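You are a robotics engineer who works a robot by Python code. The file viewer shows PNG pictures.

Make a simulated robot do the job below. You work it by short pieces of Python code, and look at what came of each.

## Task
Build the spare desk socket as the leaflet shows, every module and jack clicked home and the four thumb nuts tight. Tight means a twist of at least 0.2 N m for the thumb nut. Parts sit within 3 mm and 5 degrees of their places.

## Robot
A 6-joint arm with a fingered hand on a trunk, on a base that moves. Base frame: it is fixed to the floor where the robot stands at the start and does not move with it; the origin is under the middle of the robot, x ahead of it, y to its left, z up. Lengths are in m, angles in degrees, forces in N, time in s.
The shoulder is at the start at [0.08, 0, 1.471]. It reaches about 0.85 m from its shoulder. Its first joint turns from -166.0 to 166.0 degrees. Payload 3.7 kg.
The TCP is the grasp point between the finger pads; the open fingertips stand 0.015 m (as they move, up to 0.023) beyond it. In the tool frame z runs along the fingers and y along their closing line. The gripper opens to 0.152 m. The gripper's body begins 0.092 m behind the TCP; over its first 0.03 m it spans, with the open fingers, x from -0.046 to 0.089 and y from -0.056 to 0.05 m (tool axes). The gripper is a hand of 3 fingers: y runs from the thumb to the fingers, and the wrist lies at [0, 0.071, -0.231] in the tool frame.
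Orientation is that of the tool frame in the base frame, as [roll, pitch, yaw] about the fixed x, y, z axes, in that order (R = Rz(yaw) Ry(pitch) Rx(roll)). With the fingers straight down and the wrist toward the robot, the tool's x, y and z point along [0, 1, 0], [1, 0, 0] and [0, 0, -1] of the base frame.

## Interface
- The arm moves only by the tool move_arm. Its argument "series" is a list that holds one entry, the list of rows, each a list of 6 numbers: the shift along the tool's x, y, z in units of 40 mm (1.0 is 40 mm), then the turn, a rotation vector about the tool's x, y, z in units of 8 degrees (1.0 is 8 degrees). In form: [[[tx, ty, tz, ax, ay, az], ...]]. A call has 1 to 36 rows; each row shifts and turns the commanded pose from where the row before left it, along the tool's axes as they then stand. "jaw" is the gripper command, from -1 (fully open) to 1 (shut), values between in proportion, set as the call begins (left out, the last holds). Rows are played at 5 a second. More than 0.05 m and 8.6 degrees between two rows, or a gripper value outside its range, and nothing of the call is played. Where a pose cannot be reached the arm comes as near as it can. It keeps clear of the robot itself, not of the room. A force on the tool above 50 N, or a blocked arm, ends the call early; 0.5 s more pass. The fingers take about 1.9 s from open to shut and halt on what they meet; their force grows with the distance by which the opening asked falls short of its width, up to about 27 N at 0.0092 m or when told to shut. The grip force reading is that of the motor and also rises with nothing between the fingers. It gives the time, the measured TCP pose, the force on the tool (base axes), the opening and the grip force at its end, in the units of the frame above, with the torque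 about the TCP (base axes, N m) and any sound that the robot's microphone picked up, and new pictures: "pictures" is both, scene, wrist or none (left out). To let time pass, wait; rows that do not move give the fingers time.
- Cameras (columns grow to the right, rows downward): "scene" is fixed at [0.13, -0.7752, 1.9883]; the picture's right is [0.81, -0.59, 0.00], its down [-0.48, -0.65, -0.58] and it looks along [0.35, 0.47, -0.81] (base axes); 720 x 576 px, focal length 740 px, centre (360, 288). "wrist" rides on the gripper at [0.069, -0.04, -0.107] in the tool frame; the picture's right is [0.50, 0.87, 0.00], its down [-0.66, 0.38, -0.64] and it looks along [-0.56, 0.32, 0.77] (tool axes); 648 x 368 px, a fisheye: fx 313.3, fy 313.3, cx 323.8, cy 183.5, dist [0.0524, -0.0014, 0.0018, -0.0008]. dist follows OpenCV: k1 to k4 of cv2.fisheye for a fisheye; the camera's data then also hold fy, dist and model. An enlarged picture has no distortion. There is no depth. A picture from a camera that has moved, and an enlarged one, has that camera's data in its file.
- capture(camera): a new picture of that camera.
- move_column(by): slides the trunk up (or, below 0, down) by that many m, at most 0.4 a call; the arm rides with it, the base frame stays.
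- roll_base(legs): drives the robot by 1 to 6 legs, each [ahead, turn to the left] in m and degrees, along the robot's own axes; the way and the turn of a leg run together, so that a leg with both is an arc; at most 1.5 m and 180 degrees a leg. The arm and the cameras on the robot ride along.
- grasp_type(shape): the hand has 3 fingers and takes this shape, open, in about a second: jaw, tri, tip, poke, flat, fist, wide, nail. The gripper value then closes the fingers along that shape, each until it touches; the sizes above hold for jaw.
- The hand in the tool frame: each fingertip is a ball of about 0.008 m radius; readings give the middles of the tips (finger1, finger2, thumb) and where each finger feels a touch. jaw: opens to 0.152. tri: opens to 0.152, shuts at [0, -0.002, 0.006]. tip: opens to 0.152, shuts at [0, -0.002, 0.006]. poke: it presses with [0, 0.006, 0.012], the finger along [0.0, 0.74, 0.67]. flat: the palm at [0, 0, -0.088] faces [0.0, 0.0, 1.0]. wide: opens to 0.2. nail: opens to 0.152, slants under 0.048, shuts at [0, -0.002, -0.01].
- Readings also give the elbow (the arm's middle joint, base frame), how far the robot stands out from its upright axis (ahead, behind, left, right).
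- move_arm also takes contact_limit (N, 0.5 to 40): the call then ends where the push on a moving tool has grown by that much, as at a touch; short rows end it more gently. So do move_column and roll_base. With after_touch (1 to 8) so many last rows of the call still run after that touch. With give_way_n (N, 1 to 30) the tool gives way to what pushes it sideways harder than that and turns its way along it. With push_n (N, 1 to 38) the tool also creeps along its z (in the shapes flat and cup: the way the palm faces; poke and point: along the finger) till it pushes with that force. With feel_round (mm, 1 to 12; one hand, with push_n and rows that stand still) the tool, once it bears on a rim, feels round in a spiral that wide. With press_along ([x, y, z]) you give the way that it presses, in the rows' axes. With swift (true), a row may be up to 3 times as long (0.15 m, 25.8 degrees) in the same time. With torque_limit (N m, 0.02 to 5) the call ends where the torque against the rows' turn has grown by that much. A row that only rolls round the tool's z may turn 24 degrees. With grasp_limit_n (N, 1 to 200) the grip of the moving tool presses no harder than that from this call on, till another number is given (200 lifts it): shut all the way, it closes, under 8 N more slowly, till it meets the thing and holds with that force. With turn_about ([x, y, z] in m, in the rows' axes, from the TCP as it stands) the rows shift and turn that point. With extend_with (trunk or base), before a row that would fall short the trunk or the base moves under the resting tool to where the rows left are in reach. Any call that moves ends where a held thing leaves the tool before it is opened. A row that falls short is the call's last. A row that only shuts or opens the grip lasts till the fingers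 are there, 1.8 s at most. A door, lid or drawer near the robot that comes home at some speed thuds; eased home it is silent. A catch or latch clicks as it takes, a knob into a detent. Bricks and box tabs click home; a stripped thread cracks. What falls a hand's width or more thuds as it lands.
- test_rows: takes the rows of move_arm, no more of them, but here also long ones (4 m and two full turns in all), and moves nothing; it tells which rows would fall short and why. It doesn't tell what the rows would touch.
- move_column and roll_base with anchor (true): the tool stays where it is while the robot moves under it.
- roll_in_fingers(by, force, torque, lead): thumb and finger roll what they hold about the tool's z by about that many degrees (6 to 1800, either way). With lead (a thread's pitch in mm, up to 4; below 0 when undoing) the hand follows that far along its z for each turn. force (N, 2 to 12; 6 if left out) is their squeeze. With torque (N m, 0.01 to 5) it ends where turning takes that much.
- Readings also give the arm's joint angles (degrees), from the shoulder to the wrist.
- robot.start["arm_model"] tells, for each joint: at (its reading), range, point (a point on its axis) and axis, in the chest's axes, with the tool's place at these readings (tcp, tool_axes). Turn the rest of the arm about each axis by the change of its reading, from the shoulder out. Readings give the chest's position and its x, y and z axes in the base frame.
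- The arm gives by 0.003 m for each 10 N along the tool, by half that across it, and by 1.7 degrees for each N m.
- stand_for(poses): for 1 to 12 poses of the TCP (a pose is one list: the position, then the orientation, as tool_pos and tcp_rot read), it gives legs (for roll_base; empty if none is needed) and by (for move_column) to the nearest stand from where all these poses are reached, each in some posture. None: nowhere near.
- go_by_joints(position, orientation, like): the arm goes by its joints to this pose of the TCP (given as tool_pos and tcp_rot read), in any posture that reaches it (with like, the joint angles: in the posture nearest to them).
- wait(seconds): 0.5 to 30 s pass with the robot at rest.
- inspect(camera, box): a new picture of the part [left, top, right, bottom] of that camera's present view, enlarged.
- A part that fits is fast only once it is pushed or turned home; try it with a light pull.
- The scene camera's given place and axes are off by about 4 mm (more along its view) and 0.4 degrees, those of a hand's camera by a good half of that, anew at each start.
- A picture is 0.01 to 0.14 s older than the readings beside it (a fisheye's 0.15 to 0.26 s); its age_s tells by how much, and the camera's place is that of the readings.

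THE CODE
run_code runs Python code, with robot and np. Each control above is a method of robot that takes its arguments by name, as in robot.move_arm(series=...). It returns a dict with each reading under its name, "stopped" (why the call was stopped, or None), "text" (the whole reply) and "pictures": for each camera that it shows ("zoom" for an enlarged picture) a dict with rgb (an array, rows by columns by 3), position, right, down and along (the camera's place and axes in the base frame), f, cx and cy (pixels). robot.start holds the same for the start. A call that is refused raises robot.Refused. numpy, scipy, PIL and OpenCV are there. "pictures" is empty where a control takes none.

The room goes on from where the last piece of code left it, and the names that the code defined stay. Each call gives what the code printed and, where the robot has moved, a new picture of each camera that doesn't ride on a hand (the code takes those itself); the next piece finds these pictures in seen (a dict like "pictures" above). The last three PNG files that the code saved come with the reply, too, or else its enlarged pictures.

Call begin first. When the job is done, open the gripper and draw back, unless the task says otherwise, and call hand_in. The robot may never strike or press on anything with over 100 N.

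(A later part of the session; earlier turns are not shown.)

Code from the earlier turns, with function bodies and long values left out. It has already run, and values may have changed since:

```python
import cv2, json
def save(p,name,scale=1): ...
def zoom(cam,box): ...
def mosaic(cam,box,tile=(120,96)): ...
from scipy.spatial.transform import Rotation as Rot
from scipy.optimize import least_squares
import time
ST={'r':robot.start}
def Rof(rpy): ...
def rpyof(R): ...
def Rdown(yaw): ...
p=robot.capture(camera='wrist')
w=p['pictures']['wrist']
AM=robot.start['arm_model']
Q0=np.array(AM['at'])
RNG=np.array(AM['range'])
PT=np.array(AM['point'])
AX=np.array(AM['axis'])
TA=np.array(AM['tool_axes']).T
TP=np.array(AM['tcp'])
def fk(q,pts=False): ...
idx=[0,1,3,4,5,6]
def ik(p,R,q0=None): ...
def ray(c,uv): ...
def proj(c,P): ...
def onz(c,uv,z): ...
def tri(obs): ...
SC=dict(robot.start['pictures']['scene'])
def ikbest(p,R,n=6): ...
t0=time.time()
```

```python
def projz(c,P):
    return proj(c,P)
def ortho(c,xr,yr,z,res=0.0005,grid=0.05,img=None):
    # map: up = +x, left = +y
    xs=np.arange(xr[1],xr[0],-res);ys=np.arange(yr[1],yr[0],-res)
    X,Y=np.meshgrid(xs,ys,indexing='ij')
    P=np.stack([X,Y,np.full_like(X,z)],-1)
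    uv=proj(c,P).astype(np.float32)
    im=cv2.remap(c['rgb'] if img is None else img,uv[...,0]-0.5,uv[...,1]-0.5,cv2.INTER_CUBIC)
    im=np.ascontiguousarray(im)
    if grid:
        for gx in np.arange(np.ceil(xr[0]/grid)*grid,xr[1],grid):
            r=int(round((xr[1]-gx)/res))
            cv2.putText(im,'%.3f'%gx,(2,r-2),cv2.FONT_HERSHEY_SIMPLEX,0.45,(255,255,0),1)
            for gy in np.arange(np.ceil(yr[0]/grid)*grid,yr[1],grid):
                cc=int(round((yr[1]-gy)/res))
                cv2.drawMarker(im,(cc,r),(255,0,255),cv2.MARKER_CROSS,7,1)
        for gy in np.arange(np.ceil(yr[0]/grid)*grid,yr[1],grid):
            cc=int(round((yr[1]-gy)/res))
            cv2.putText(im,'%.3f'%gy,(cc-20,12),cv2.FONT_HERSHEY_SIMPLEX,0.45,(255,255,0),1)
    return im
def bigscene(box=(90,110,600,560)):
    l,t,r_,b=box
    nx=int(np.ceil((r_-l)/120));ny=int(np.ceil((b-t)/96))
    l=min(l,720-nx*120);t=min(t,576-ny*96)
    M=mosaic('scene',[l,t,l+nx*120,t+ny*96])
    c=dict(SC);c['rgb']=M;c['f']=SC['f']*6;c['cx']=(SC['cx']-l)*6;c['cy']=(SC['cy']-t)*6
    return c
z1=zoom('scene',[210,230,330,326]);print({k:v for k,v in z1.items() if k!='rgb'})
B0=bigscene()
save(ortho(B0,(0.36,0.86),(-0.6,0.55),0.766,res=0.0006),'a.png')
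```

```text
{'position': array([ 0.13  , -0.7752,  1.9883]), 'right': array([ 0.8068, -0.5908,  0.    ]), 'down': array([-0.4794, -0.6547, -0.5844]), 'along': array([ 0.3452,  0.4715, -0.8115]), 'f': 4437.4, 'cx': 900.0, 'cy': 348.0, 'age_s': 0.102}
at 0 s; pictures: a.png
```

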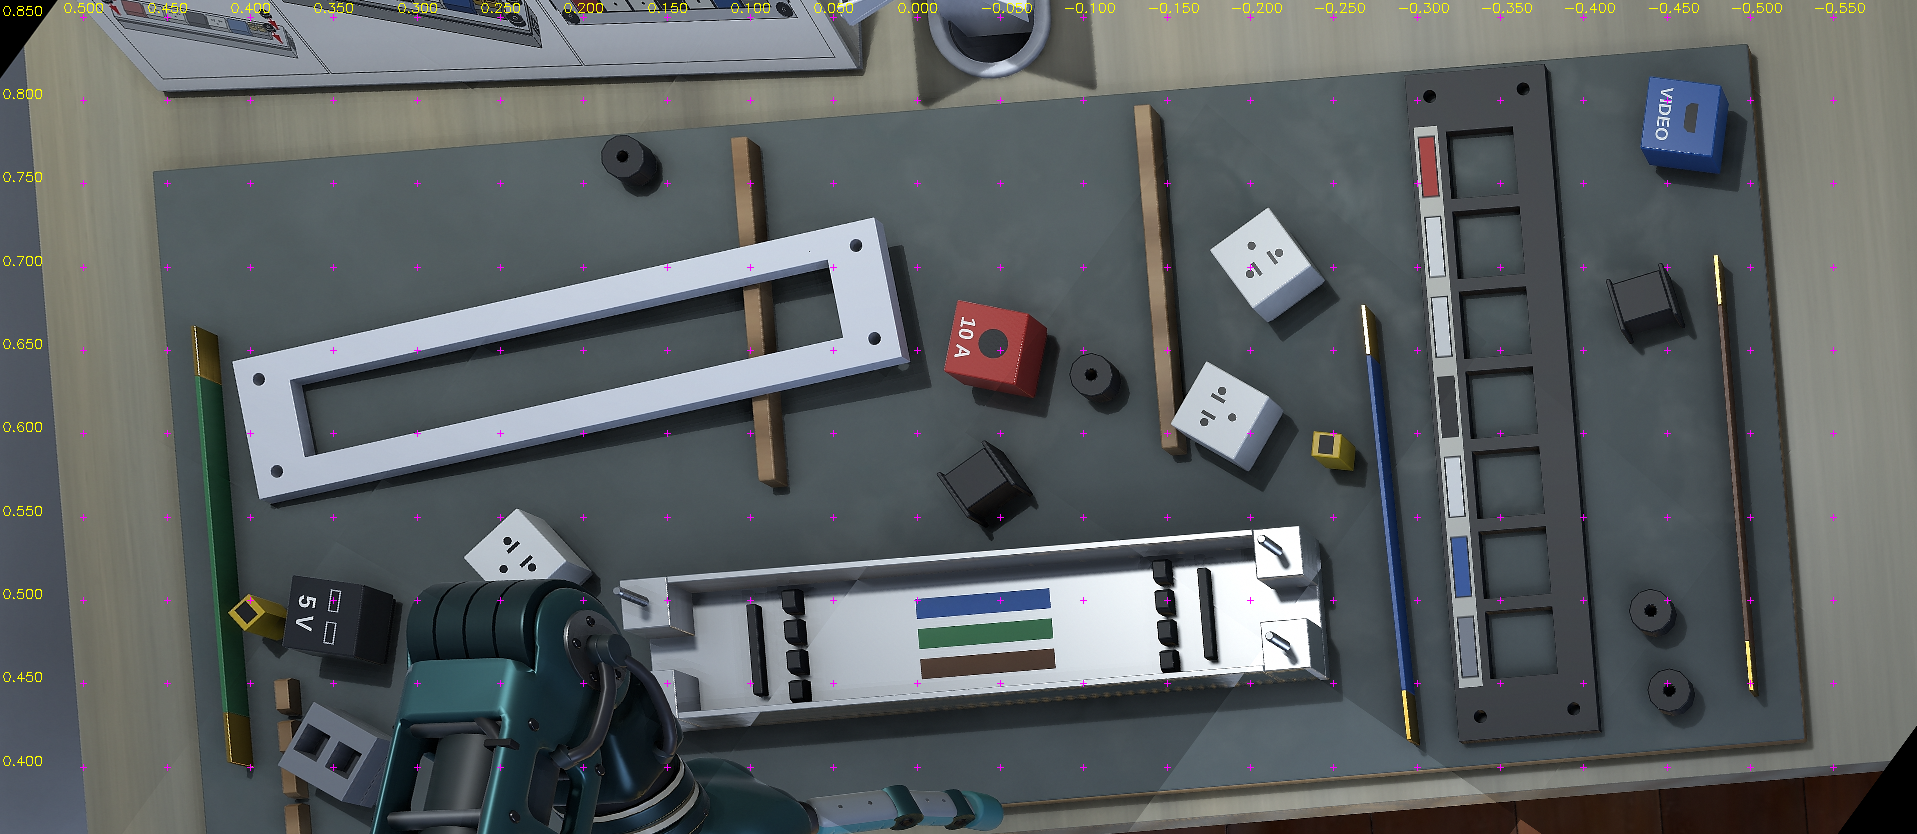

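```python
AXn=np.array([a/np.linalg.norm(a) if np.linalg.norm(a)>0 else a for a in AX])
def rod(a,t):
    K=np.array([[0,-a[2],a[1]],[a[2],0,-a[0]],[-a[1],a[0],0]])
    return np.eye(3)+np.sin(t)*K+(1-np.cos(t))*K@K
def fkJ(q):
    R=np.eye(3);t=np.zeros(3);ps=[];as_=[]
    for i in idx:
        ps.append(R@PT[i]+t);as_.append(R@AXn[i])
        Ri=rod(AXn[i],np.radians(q[i]-Q0[i]))
        t=R@(PT[i]-Ri@PT[i])+t;R=R@Ri
    p=R@TP+t;ps=np.array(ps);as_=np.array(as_)
    return p,R@TA,np.vstack([np.cross(as_,p-ps).T,as_.T])
def logR(R):
    v=np.array([R[2,1]-R[1,2],R[0,2]-R[2,0],R[1,0]-R[0,1]])/2
    s=np.linalg.norm(v);c=(np.trace(R)-1)/2
    if s<1e-6: return v if c>0 else Rot.from_matrix(R).as_rotvec()
    return v/s*np.arctan2(s,c)
def ik2(p,R,q0,it=40):
    q=np.array(q0,float);Wt=np.array([1,1,1,.2,.2,.2])
    for k in range(it):
        pp,RR,J=fkJ(q)
        e=np.r_[p-pp,logR(R@RR.T)]*Wt
        if np.linalg.norm(e)<1e-4: break
        J=J*Wt[:,None]
        dq=np.degrees(J.T@np.linalg.solve(J@J.T+1e-4*np.eye(6),e))
        m=np.abs(dq).max()
        if m>20: dq*=20/m
        q[idx]=np.clip(q[idx]+dq,RNG[idx,0],RNG[idx,1])
        q[3]=max(q[3],14)
    return q,np.linalg.norm(e)*1000
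def upd(r,quiet=False):
    if 'tool_pos' in r: ST['r']=r
    if not quiet: show(r)
    return r
def show(r=None):
    r=r or ST['r']
    R=Rof(r['tcp_rot'])
    print('t=%.1f p=%s yaw=%.2f tilt=%s F=%s T=%s op=%.4f gf=%.1f'%(r['clock'],np.array(r['tool_pos']),yawof(R),np.round(np.degrees(R[:2,2]),2),np.array(r['ft_force']),np.array(r['ft_torque']),r['opening'],r['grip_force']),('STOP:'+str(r['stopped'])) if r['stopped'] else '',extra(r))
KNOWN=('clock','tool_pos','tcp_rot','ft_force','ft_torque','opening','grip_force','shape','fingertips','joint angles','elbow','trunk travel','robot x','stands out','chest','at ')
def extra(r):
    return ' | '.join(l for l in r['text'].split('\n') if not l.startswith(KNOWN))
def yawof(R): return np.degrees(np.arctan2(R[1,1],R[0,1]))
def pose():
    r=ST['r'];return np.array(r['tool_pos']),Rof(r['tcp_rot'])
def rows_between(p0,R0,p1,R1,ds=0.03,da=6.0,n=None,rv=None):
    rv=Rot.from_matrix(R0.T@R1).as_rotvec() if rv is None else rv
    if n is None: n=max(1,int(np.ceil(max(np.linalg.norm(p1-p0)/ds,np.degrees(np.linalg.norm(rv))/da)-1e-9)))
    rows=[];dR=Rot.from_rotvec(rv/n).as_matrix();R=R0
    for i in range(n):
        d=R.T@((p1-p0)/n)
        rows.append([float(v) for v in np.r_[d/0.04,np.degrees(rv/n)/8]]);R=R@dR
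    return rows
def chest():
    r=ST['r'];return np.array(r['chest position']),np.array(r['chest axes']).T
def reach(p,R,q0=None,ch=None):
    c,A=chest() if ch is None else ch
    return ik2(A.T@(np.array(p)-c),A.T@R,ST['r']['joint angles'] if q0 is None else q0)
def mv(rows,quiet=False,**kw):
    r=robot.move_arm(series=[rows],**kw);return upd(r,quiet)
def path(wps,ds=0.03,da=6.0):
    p,R=pose();rows=[]
    for p1,R1 in wps:
        p1=np.array(p1,float)
        if np.isscalar(R1): R1=Rdown(R1)
        rows+=rows_between(p,R,p1,R1,ds,da);p,R=p1,R1
    return rows
upd(robot.start)
rows=path([((0.33,0.015,0.806),45),((0.35,0.015,0.87),90),((0.42,0.0,0.95),125)])
print(len(rows),robot.test_rows(series=[rows])['text'])
r=mv([[0,0,0,0,0,0]],jaw=0.0);print(r['text'])
```

```text
t=0.0 p=[0.3295 0.0153 0.7981] yaw=0.10 tilt=[-0.   0.1] F=[ 0.1 -0.8  0.1] T=[ 0.   -0.01 -0.01] op=0.1519 gf=0.0  
22 every row is in reach
fingertips at the last pose, as now bent (base frame): [[0.336, -0.007, 0.944], [0.456, 0.077, 0.944], [0.468, -0.068, 0.944]]
t=2.0 p=[0.3295 0.0153 0.7981] yaw=0.10 tilt=[-0.   0.1] F=[ 0.1 -0.7 -0.1] T=[-0.01 -0.02  0.02] op=0.0740 gf=0.1  mean force: [-0.16, 0.01, -0.08] | joints allow a turn about the tool's z of: [170.0, -180.0]
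clock: 2.0
tool_pos: [0.3295, 0.0153, 0.7981]
tcp_rot: [180.0, -0.1, 90.1]
ft_force: [0.1, -0.7, -0.1]
mean force: [-0.16, 0.01, -0.08]
ft_torque: [-0.01, -0.02, 0.02]
opening: 0.074
grip_force: 0.1
shape: jaw
fingertips: [[0.0402, 0.0228, 0.0068], [-0.0394, 0.0227, 0.0076], [-0.0006, -0.0456, 0.0064]]
joint angles: [-2.9, 7.6, 0.0, 65.7, 2.0, -113.2, 3.0]
elbow: [0.1607, 0.0047, 1.138]
joints allow a turn about the tool's z of: [170.0, -180.0]
trunk travel left (down, up): [-0.832, 0.008]
robot x, y, heading: [-0.0023, 0.0005, 0.1]
stands out: [0.452, 0.268, 0.304, 0.304]
chest position: [-0.0001, -0.0003, 1.4714]
chest axes: [[1.0, 0.0, 0.0], [0.0, 1.0, 0.0], [0.0, 0.0, 1.0]]
at 2 s; pictures: scene
```

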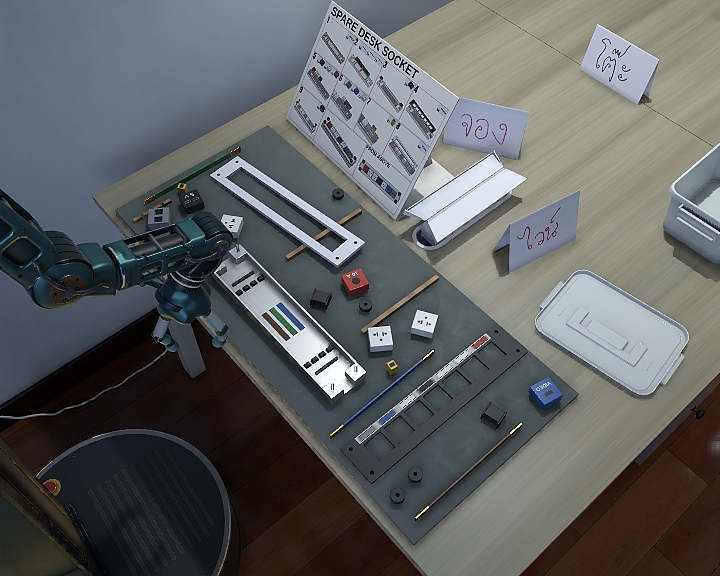

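```python
r=mv(rows);print(r['joint angles'],r['chest position'])
ims=[]
for shp in ['jaw','tip','nail']:
    r=upd(robot.grasp_type(shape=shp),True)
    for j in [0,0.35,0.5,0.7,0.85,1]:
        r=mv([[0]*6],jaw=j,quiet=True)
        print(shp,j,r['opening'],r['grip_force'],r['fingertips'])
        if j in (0.5,1) and shp!='jaw':
            u=proj(SC,np.array(r['tool_pos'])+[0,0,0.04])
            ims.append(zoom('scene',[u[0]-75,u[1]-60,u[0]+75,u[1]+60])['rgb'])
save(np.vstack([np.hstack(ims[:2]),np.hstack(ims[2:])]),'a.png')
save(robot.capture(camera='wrist')['pictures']['wrist'],'b.png',2)
```

```text
t=6.9 p=[0.4205 0.0007 0.9516] yaw=125.00 tilt=[0.11 0.2 ] F=[0.6 0.3 0.1] T=[-0.02  0.02  0.01] op=0.0746 gf=0.1  joints allow a turn about the tool's z of: [40.0, -50.0]
[-11.0, 1.7, 0.0, 107.1, -35.8, -89.9, -120.1] [0.0, -0.0004, 1.4714]
jaw 0 0.0749 0.1 [[0.0392, 0.0226, 0.0065], [-0.0401, 0.023, 0.0053], [0.0002, -0.0464, 0.0065]]
jaw 0.35 0.0499 0.1 [[0.0258, 0.0151, 0.0053], [-0.0258, 0.015, 0.0054], [-0.0001, -0.0322, 0.0051]]
jaw 0.5 0.0366 0.0 [[0.0228, 0.0137, 0.0052], [-0.0237, 0.0145, 0.0059], [0.0005, -0.0271, 0.0061]]
jaw 0.7 0.0206 0.0 [[0.0132, 0.0082, 0.0052], [-0.0131, 0.0077, 0.0047], [0.0, -0.0169, 0.0058]]
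jaw 0.85 0.012 0.0 [[0.0103, 0.0059, 0.0041], [-0.0107, 0.0065, 0.0055], [-0.0002, -0.0141, 0.0062]]
jaw 1 0.0 27.0 [[0.0055, 0.0038, 0.0061], [-0.0053, 0.0025, 0.0061], [-0.0004, -0.0059, 0.0051]]
tip 0 0.074 0.0 [[0.039, 0.0232, 0.0052], [-0.0396, 0.0231, 0.0058], [-0.0001, -0.0463, 0.0076]]
tip 0.35 0.0496 0.1 [[0.0279, 0.0172, 0.0061], [-0.0272, 0.0159, 0.006], [-0.0001, -0.0321, 0.0064]]
tip 0.5 0.0388 0.2 [[0.023, 0.0128, 0.0056], [-0.023, 0.0133, 0.0059], [-0.0004, -0.0264, 0.0059]]
tip 0.7 0.0218 0.0 [[0.0073, 0.0036, 0.0004], [-0.0076, 0.0036, -0.0001], [0.0002, -0.0102, 0.0014]]
tip 0.85 0.0119 0.1 [[0.0083, 0.0052, 0.0037], [-0.0095, 0.0044, 0.0038], [0.0001, -0.0123, 0.0056]]
tip 1 0.0001 27.0 [[0.0063, 0.0026, 0.006], [-0.0061, 0.003, 0.0062], [-0.0001, -0.0063, 0.0059]]
nail 0 0.074 0.1 [[0.0369, 0.021, 0.0053], [-0.0362, 0.0214, 0.0062], [0.0001, -0.0459, 0.0055]]
nail 0.35 0.0501 0.2 [[0.0279, 0.016, -0.0089], [-0.0281, 0.0161, -0.0089], [-0.0003, -0.0331, -0.0081]]
nail 0.5 0.0386 0.0 [[0.0245, 0.0141, -0.0099], [-0.0236, 0.014, -0.0105], [-0.0002, -0.0273, -0.0095]]
nail 0.7 0.0228 0.0 [[0.0163, 0.0095, -0.0107], [-0.0169, 0.009, -0.012], [-0.0003, -0.0197, -0.0102]]
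nail 0.85 0.0114 0.0 [[0.0105, 0.0065, -0.0113], [-0.0096, 0.0057, -0.0114], [0.0, -0.0137, -0.0108]]
nail 1 0.0 27.0 [[0.0057, 0.0033, -0.0098], [-0.0059, 0.0033, -0.0104], [-0.0003, -0.006, -0.01]]
at 33 s; pictures: scene, a.png, b.png
```

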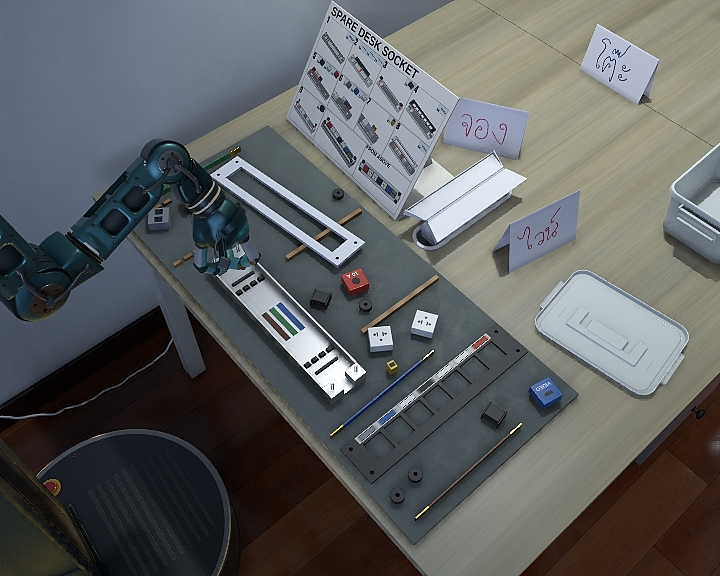

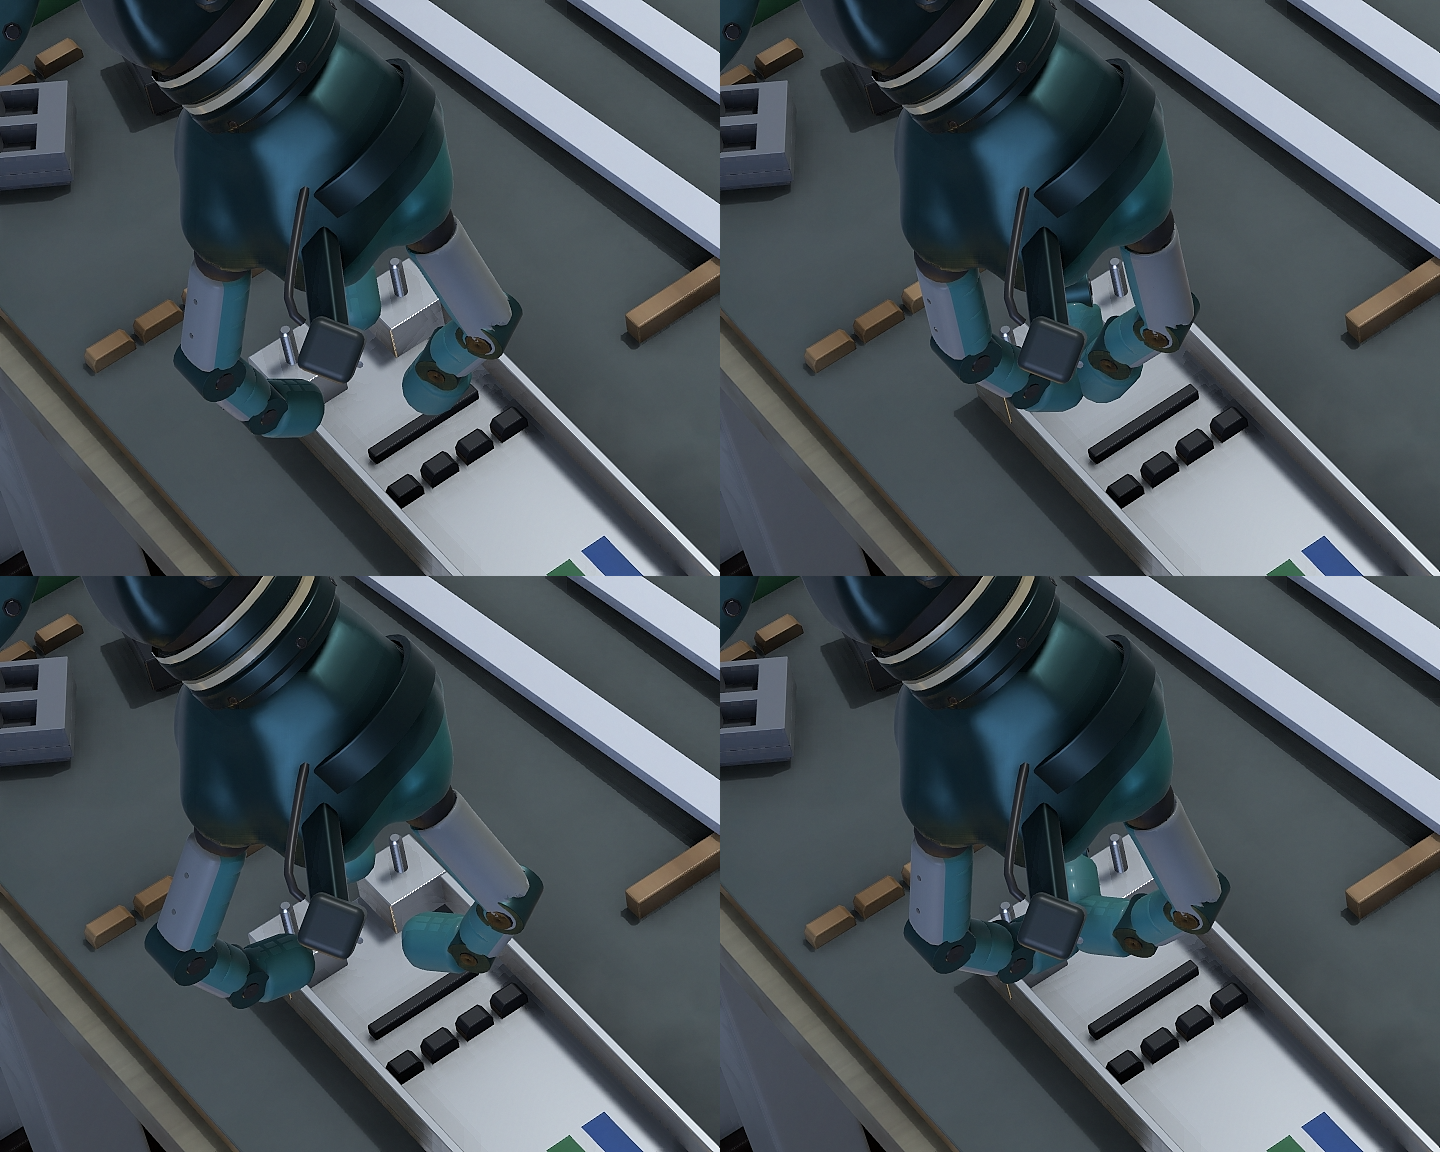

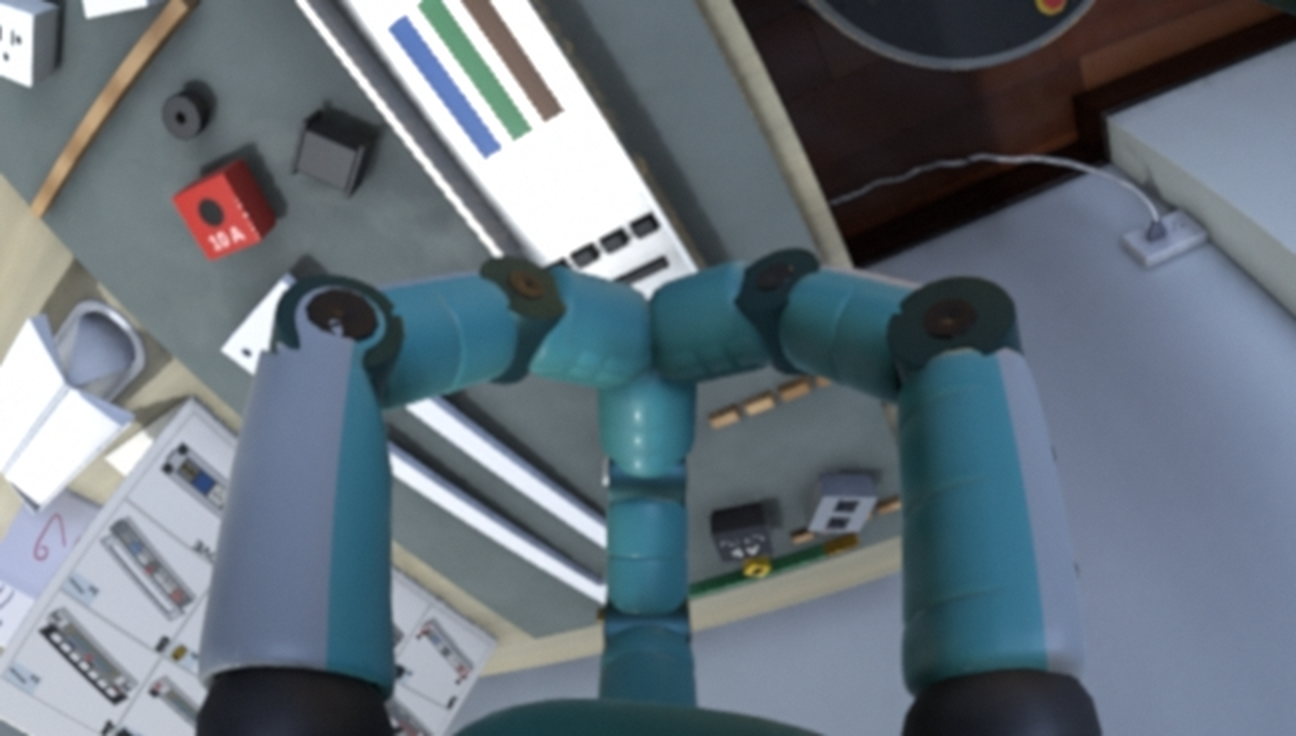

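```python
upd(robot.grasp_type(shape='tip'),True)
ims=[]
def toolcam(c,r=None):
    r=r or ST['r'];p=np.array(r['tool_pos']);R=Rof(r['tcp_rot'])
    d=dict(c);d['position']=R.T@(c['position']-p)
    for k in ('right','down','along'): d[k]=R.T@c[k]
    return d
def planeview(c,o,u,v,ur,vr,res):
    us=np.arange(ur[0],ur[1],res);vs=np.arange(vr[0],vr[1],res)
    U,V=np.meshgrid(us,vs)
    P=np.array(o)+U[...,None]*np.array(u)+V[...,None]*np.array(v)
    uv=proj(c,P).astype(np.float32)
    im=np.ascontiguousarray(cv2.remap(c['rgb'],uv[...,0]-.5,uv[...,1]-.5,cv2.INTER_CUBIC))
    return im
for j in [0.0,0.35,0.7,0.85]:
    r=mv([[0]*6]*8,jaw=j,quiet=True)
    print(j,r['opening'],r['fingertips'])
    c=toolcam(robot.capture(camera='wrist')['pictures']['wrist'])
    im=planeview(c,[0,0,0],[0,-1,0],[0,0,1],(-0.01,0.09),(-0.09,0.03),0.00025)
    for g in np.arange(-0.01,0.09,0.01):
        for h in np.arange(-0.09,0.03,0.01):
            cv2.drawMarker(im,(int((g+0.01)/0.00025),int((h+0.09)/0.00025)),(255,255,0) if abs(g)<1e-6 or abs(h)<1e-6 else (255,0,255),cv2.MARKER_CROSS,5,1)
    ims.append(im)
save(np.hstack(ims),'a.png')
z=zoom('wrist',[60,20,222,112]);print({k:(v if k!='rgb' else v.shape) for k,v in z.items()});save(z,'b.png')
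z=zoom('wrist',[200,100,450,242]);print({k:(v if k!='rgb' else v.shape) for k,v in z.items()});save(z,'c.png')
```

```text
0.0 0.0756 [[0.0402, 0.0231, 0.0062], [-0.0403, 0.0221, 0.0056], [-0.0007, -0.0463, 0.0059]]
0.35 0.0482 [[0.0282, 0.0158, 0.0052], [-0.0294, 0.0166, 0.0067], [0.0, -0.0321, 0.006]]
0.7 0.0224 [[0.0159, 0.01, 0.006], [-0.0171, 0.0103, 0.0054], [0.0, -0.0201, 0.0062]]
0.85 0.0096 [[0.0124, 0.0068, 0.0062], [-0.0119, 0.0066, 0.0064], [-0.0002, -0.0132, 0.0072]]
{'position': array([ 0.3854, -0.072 ,  1.0564]), 'right': array([-0.9057,  0.424 , -0.0003]), 'down': array([0.3236, 0.6919, 0.6455]), 'along': array([ 0.2739,  0.5845, -0.7638]), 'f': 771.5, 'cx': 910.1, 'cy': 698.2, 'age_s': 0.23, 'rgb': (648, 648, 3)}
{'position': array([ 0.3854, -0.072 ,  1.0564]), 'right': array([-0.9057,  0.424 , -0.0003]), 'down': array([0.3236, 0.6919, 0.6455]), 'along': array([ 0.2739,  0.5845, -0.7638]), 'f': 759.4, 'cx': 320.5, 'cy': 357.1, 'age_s': 0.23, 'rgb': (648, 648, 3)}
at 44 s; pictures: scene, a.png, b.png, c.png
```

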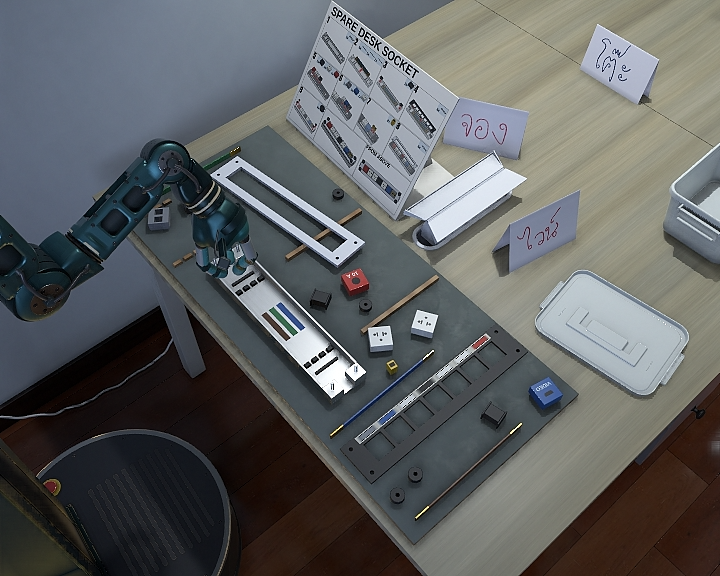

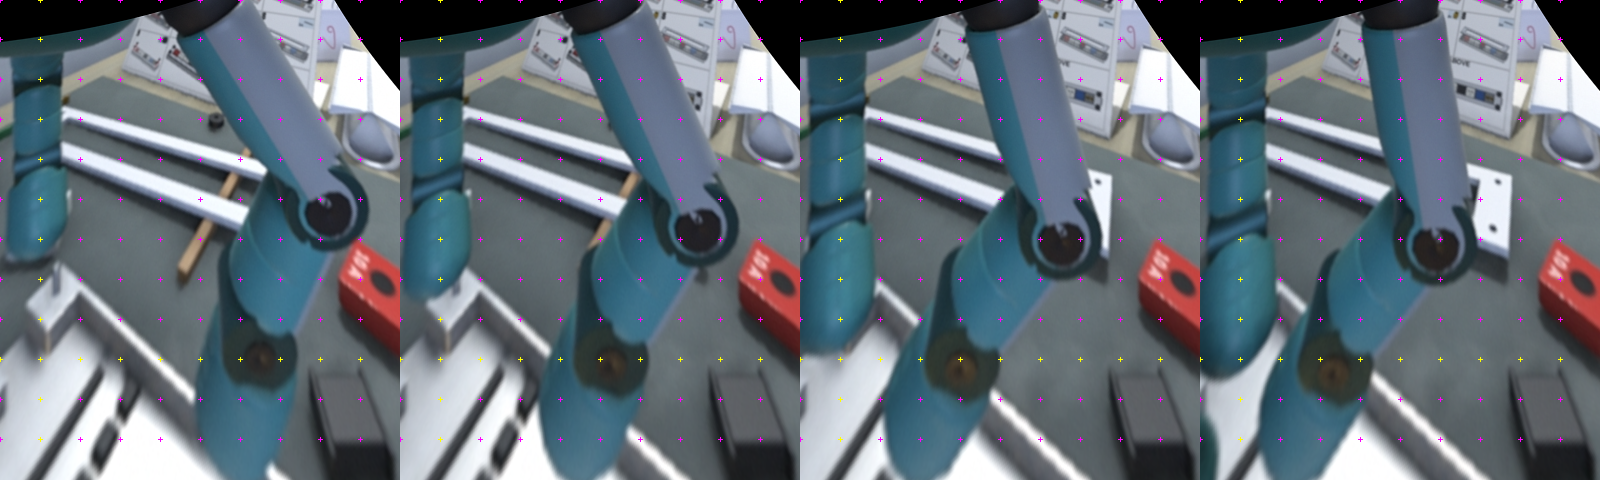

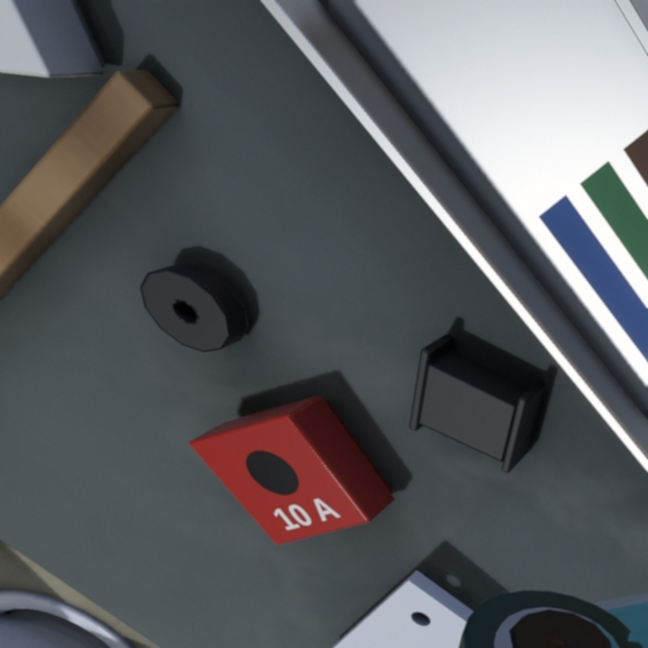

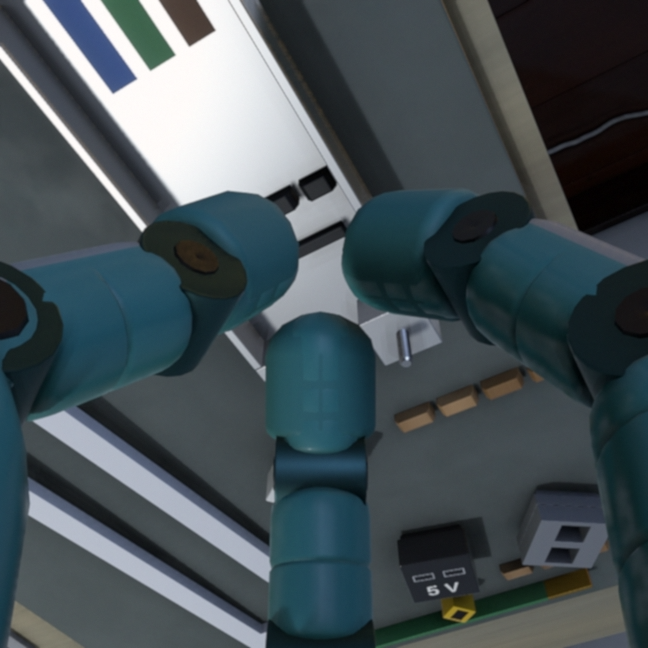

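```python
WC0=toolcam(robot.capture(camera='wrist')['pictures']['wrist']);WC0.pop('rgb');print(WC0)
def wcam(r=None):
    r=r or ST['r'];p=np.array(r['tool_pos']);R=Rof(r['tcp_rot'])
    d=dict(WC0);d['position']=p+R@WC0['position']
    for k in ('right','down','along'): d[k]=R@WC0[k]
    return d
def wzoom(P,half=0.03,minpx=54):
    c=wcam();P=np.array(P,float)
    u=proj(c,P);dist=np.linalg.norm(P-c['position'])
    h=max(minpx/2,half/dist*313)
    box=[max(0,u[0]-h),max(0,u[1]-h),min(648,u[0]+h),min(368,u[1]+h)]
    if box[2]-box[0]<10 or box[3]-box[1]<10: return None
    return zoom('wrist',[float(round(b)) for b in box])
def szoom(P,w=120):
    u=proj(SC,np.array(P,float));l=int(np.clip(u[0]-w/2,0,720-w));t=int(np.clip(u[1]-w*0.4,0,576-w*0.8))
    return zoom('scene',[l,t,l+w,t+w*0.8])
def go(p,R,ds=0.03,da=6.0,settle=2,quiet=False,check=True,**kw):
    return gow([(p,R)],ds,da,settle,quiet,check,**kw)
def checkrows(rows):
    p,R=pose();q=ST['r']['joint angles'];worst=0
    for rw in rows:
        p=p+R@(np.array(rw[:3])*0.04);R=R@Rot.from_rotvec(np.radians(np.array(rw[3:])*8)).as_matrix()
        q,e=reach(p,R,q);worst=max(worst,e)
    return worst,q
def gow(wps,ds=0.03,da=6.0,settle=2,quiet=False,check=True,**kw):
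    rows=path(wps,ds,da)
    if check:
        e,q=checkrows(rows)
        if e>0.5:
            t=robot.test_rows(series=[rows[:36]])['text']
            if not t.startswith('every') or len(rows)>36: raise RuntimeError('reach %.1f %s %s'%(e,np.round(q),t))
    rows=rows+[[0]*6]*settle
    for i in range(0,len(rows),36):
        r=mv(rows[i:i+36],quiet=quiet,**kw)
        if r['stopped']: break
    return r
r=mv([[0]*6],jaw=-1)
r=upd(robot.move_column(by=-0.06))
t0=time.time()
z=wzoom([0.474,-0.043,0.769],0.06);print(time.time()-t0,z['f']);save(z,'a.png')
print(toolcam(z)['position'],toolcam(z)['along'])
z=wzoom([0.64,-0.06,0.79],0.04);print(z['f']);save(z,'b.png')
save(robot.capture(camera='wrist')['pictures']['wrist'],'c.png',2)
```

```text
{'position': array([ 0.07  , -0.0399, -0.1054]), 'right': array([0.5002, 0.8659, 0.0001]), 'down': array([-0.6635,  0.3834, -0.6425]), 'along': array([-0.5564,  0.3213,  0.7663]), 'f': 313.3, 'cx': 323.8, 'cy': 183.5, 'fy': 313.3, 'dist': array([ 0.0524, -0.0014,  0.0018, -0.0008]), 'model': 'fisheye', 'age_s': 0.23}
t=45.8 p=[0.4202 0.0011 0.9513] yaw=124.90 tilt=[0.11 0.2 ] F=[-0.3  0.4  0.6] T=[-0.05 -0.01  0.  ] op=0.1506 gf=0.0  mean force: [0.1, -0.19, 0.22] | joints allow a turn about the tool's z of: [40.0, -50.0]
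t=47.1 p=[0.4195 0.0009 0.8917] yaw=124.90 tilt=[0.19 0.25] F=[-0.1 -0.1  0.6] T=[-0.01  0.02 -0.01] op=0.1511 gf=0.2  
2.437485933303833 1074.4
[ 0.0702 -0.0388 -0.1066] [-0.5551  0.3213  0.7673]
1393.3
at 47 s; pictures: scene, a.png, b.png, c.png
```

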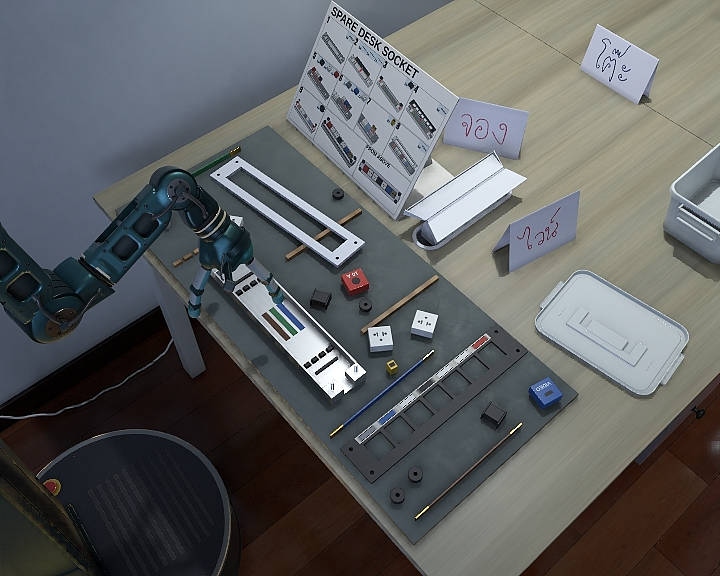

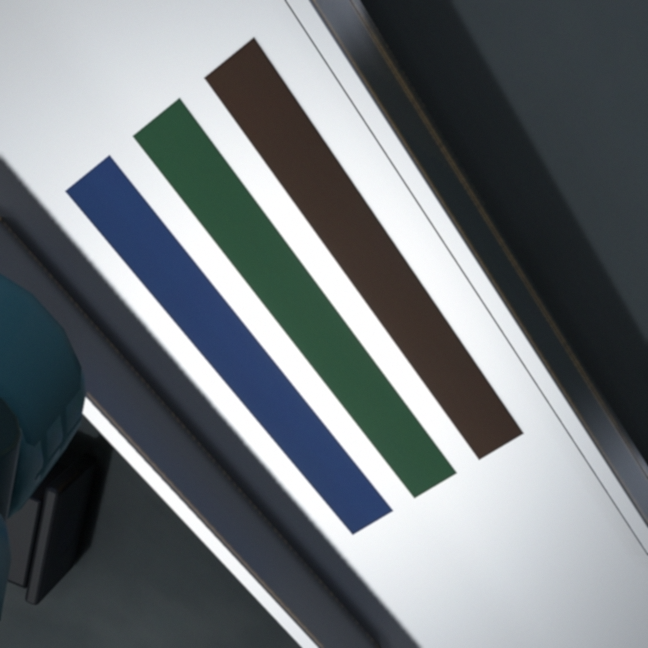

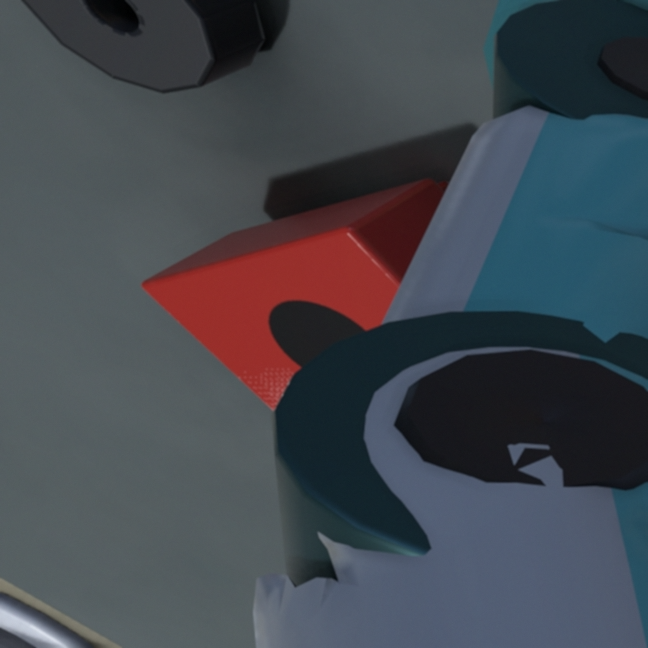

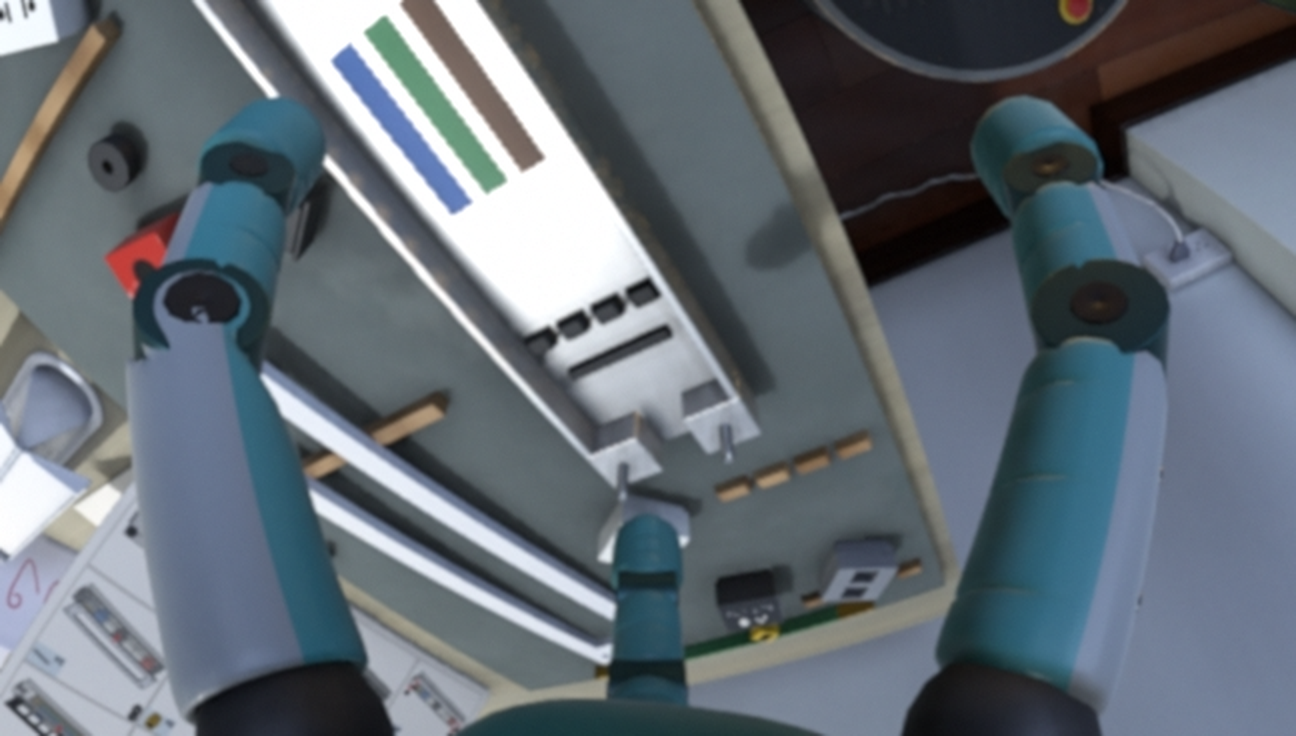

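```python
CAL=[]
SP=np.array([0.474,-0.043,0.769])
def calshot(extra_pts=()):
    r=ST['r'];d={'r':r,'z':wzoom(SP,0.06),'ex':[]}
    c=wcam()
    for P in extra_pts:
        u=proj(c,np.array(P))
        if 10<u[0]<638 and 10<u[1]<300: d['ex'].append((P,wzoom(P,0.03)))
    CAL.append(d)
    print(toolcam(d['z'])['position'],proj(c,SP))
calshot()
poses=[((0.47,-0.04,0.875),125),((0.47,-0.04,0.875),160),((0.50,0.0,0.885),160),((0.50,-0.02,0.88),90),((0.47,-0.06,0.86),75),((0.49,-0.09,0.87),100),((0.45,-0.10,0.90),120),((0.46,0.0,0.95),140)]
for p,y in poses:
    try:
        go(p,y,settle=3);calshot()
    except RuntimeError as e: print(p,y,e)
save(np.vstack([np.hstack([cv2.resize(d['z']['rgb'],(324,324)) for d in (CAL+CAL)[i:i+5]]) for i in (0,5)]),'a.png')
```

```text
[ 0.0702 -0.0388 -0.1066] [231.8734  51.4987]
t=48.4 p=[ 0.4687 -0.0399  0.8734] yaw=125.00 tilt=[-0.19 -0.25] F=[-1.1  0.2  0.3] T=[-0.01 -0.01  0.01] op=0.1511 gf=0.1  mean force: [-0.01, 0.02, -0.22] | joints allow a turn about the tool's z of: [60.0, -40.0]
[ 0.0696 -0.0389 -0.1081] [314.2137  79.163 ]
t=50.3 p=[ 0.4704 -0.0401  0.8748] yaw=160.00 tilt=[-0.01 -0.32] F=[ 0.6 -0.1 -0.4] T=[ 0.   -0.02  0.  ] op=0.1511 gf=0.0  mean force: [0.44, -0.09, -0.17] | joints allow a turn about the tool's z of: [90.0, 0.0]
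[ 0.0697 -0.0392 -0.1059] [318.5932  74.5831]
t=51.4 p=[ 0.5005 -0.0004  0.8872] yaw=160.00 tilt=[0.26 0.12] F=[ 0.6 -0.2 -0.7] T=[ 0.02  0.   -0.05] op=0.1511 gf=0.0  mean force: [0.34, 0.18, -0.44] | joints allow a turn about the tool's z of: [90.0, -10.0]
[ 0.0708 -0.039  -0.1069] [372.4236  23.4476]
t=54.5 p=[ 0.4993 -0.0209  0.8792] yaw=90.10 tilt=[0.2 0.1] F=[ 0.3  0.6 -0.4] T=[-0.02  0.03  0.  ] op=0.1511 gf=0.0  mean force: [0.24, 0.29, -0.44] | joints allow a turn about the tool's z of: [30.0, -80.0]
[ 0.0679 -0.0405 -0.108 ] [313.5136  30.588 ]
t=55.8 p=[ 0.4696 -0.0583  0.8606] yaw=75.20 tilt=[-0.26  0.17] F=[-0.5 -0.3  0.3] T=[ 0.    0.01 -0.02] op=0.1511 gf=0.1  mean force: [0.08, -0.1, -0.11] | joints allow a turn about the tool's z of: [20.0, -90.0]
[ 0.0707 -0.0409 -0.1064] [342.5481  97.7619]
t=57.5 p=[ 0.49   -0.09    0.8695] yaw=99.70 tilt=[-0.13 -0.43] F=[ 0.4 -1.1  0. ] T=[-0.01 -0.01 -0.04] op=0.1511 gf=0.1  mean force: [0.23, -0.32, -0.09] | joints allow a turn about the tool's z of: [50.0, -60.0]
[ 0.07   -0.0414 -0.1053] [387.5419 106.056 ]
t=59.0 p=[ 0.4508 -0.1001  0.8993] yaw=120.00 tilt=[0.26 0.15] F=[-0.5 -0.5  0.5] T=[ 0.01 -0.03  0.  ] op=0.1511 gf=0.0  mean force: [0.11, 0.04, 0.15] | joints allow a turn about the tool's z of: [50.0, -30.0]
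[ 0.0715 -0.0418 -0.1079] [333.3119 133.6016]
t=60.5 p=[ 0.4608 -0.0005  0.9498] yaw=140.00 tilt=[-0.23  0.19] F=[-0.1  0.4 -1.4] T=[0.01 0.03 0.  ] op=0.1511 gf=0.1  mean force: [-0.28, -0.09, -0.13] | joints allow a turn about the tool's z of: [40.0, -30.0]
[ 0.0709 -0.0403 -0.1089] [298.6784   6.4501]
at 61 s; pictures: scene, a.png
```

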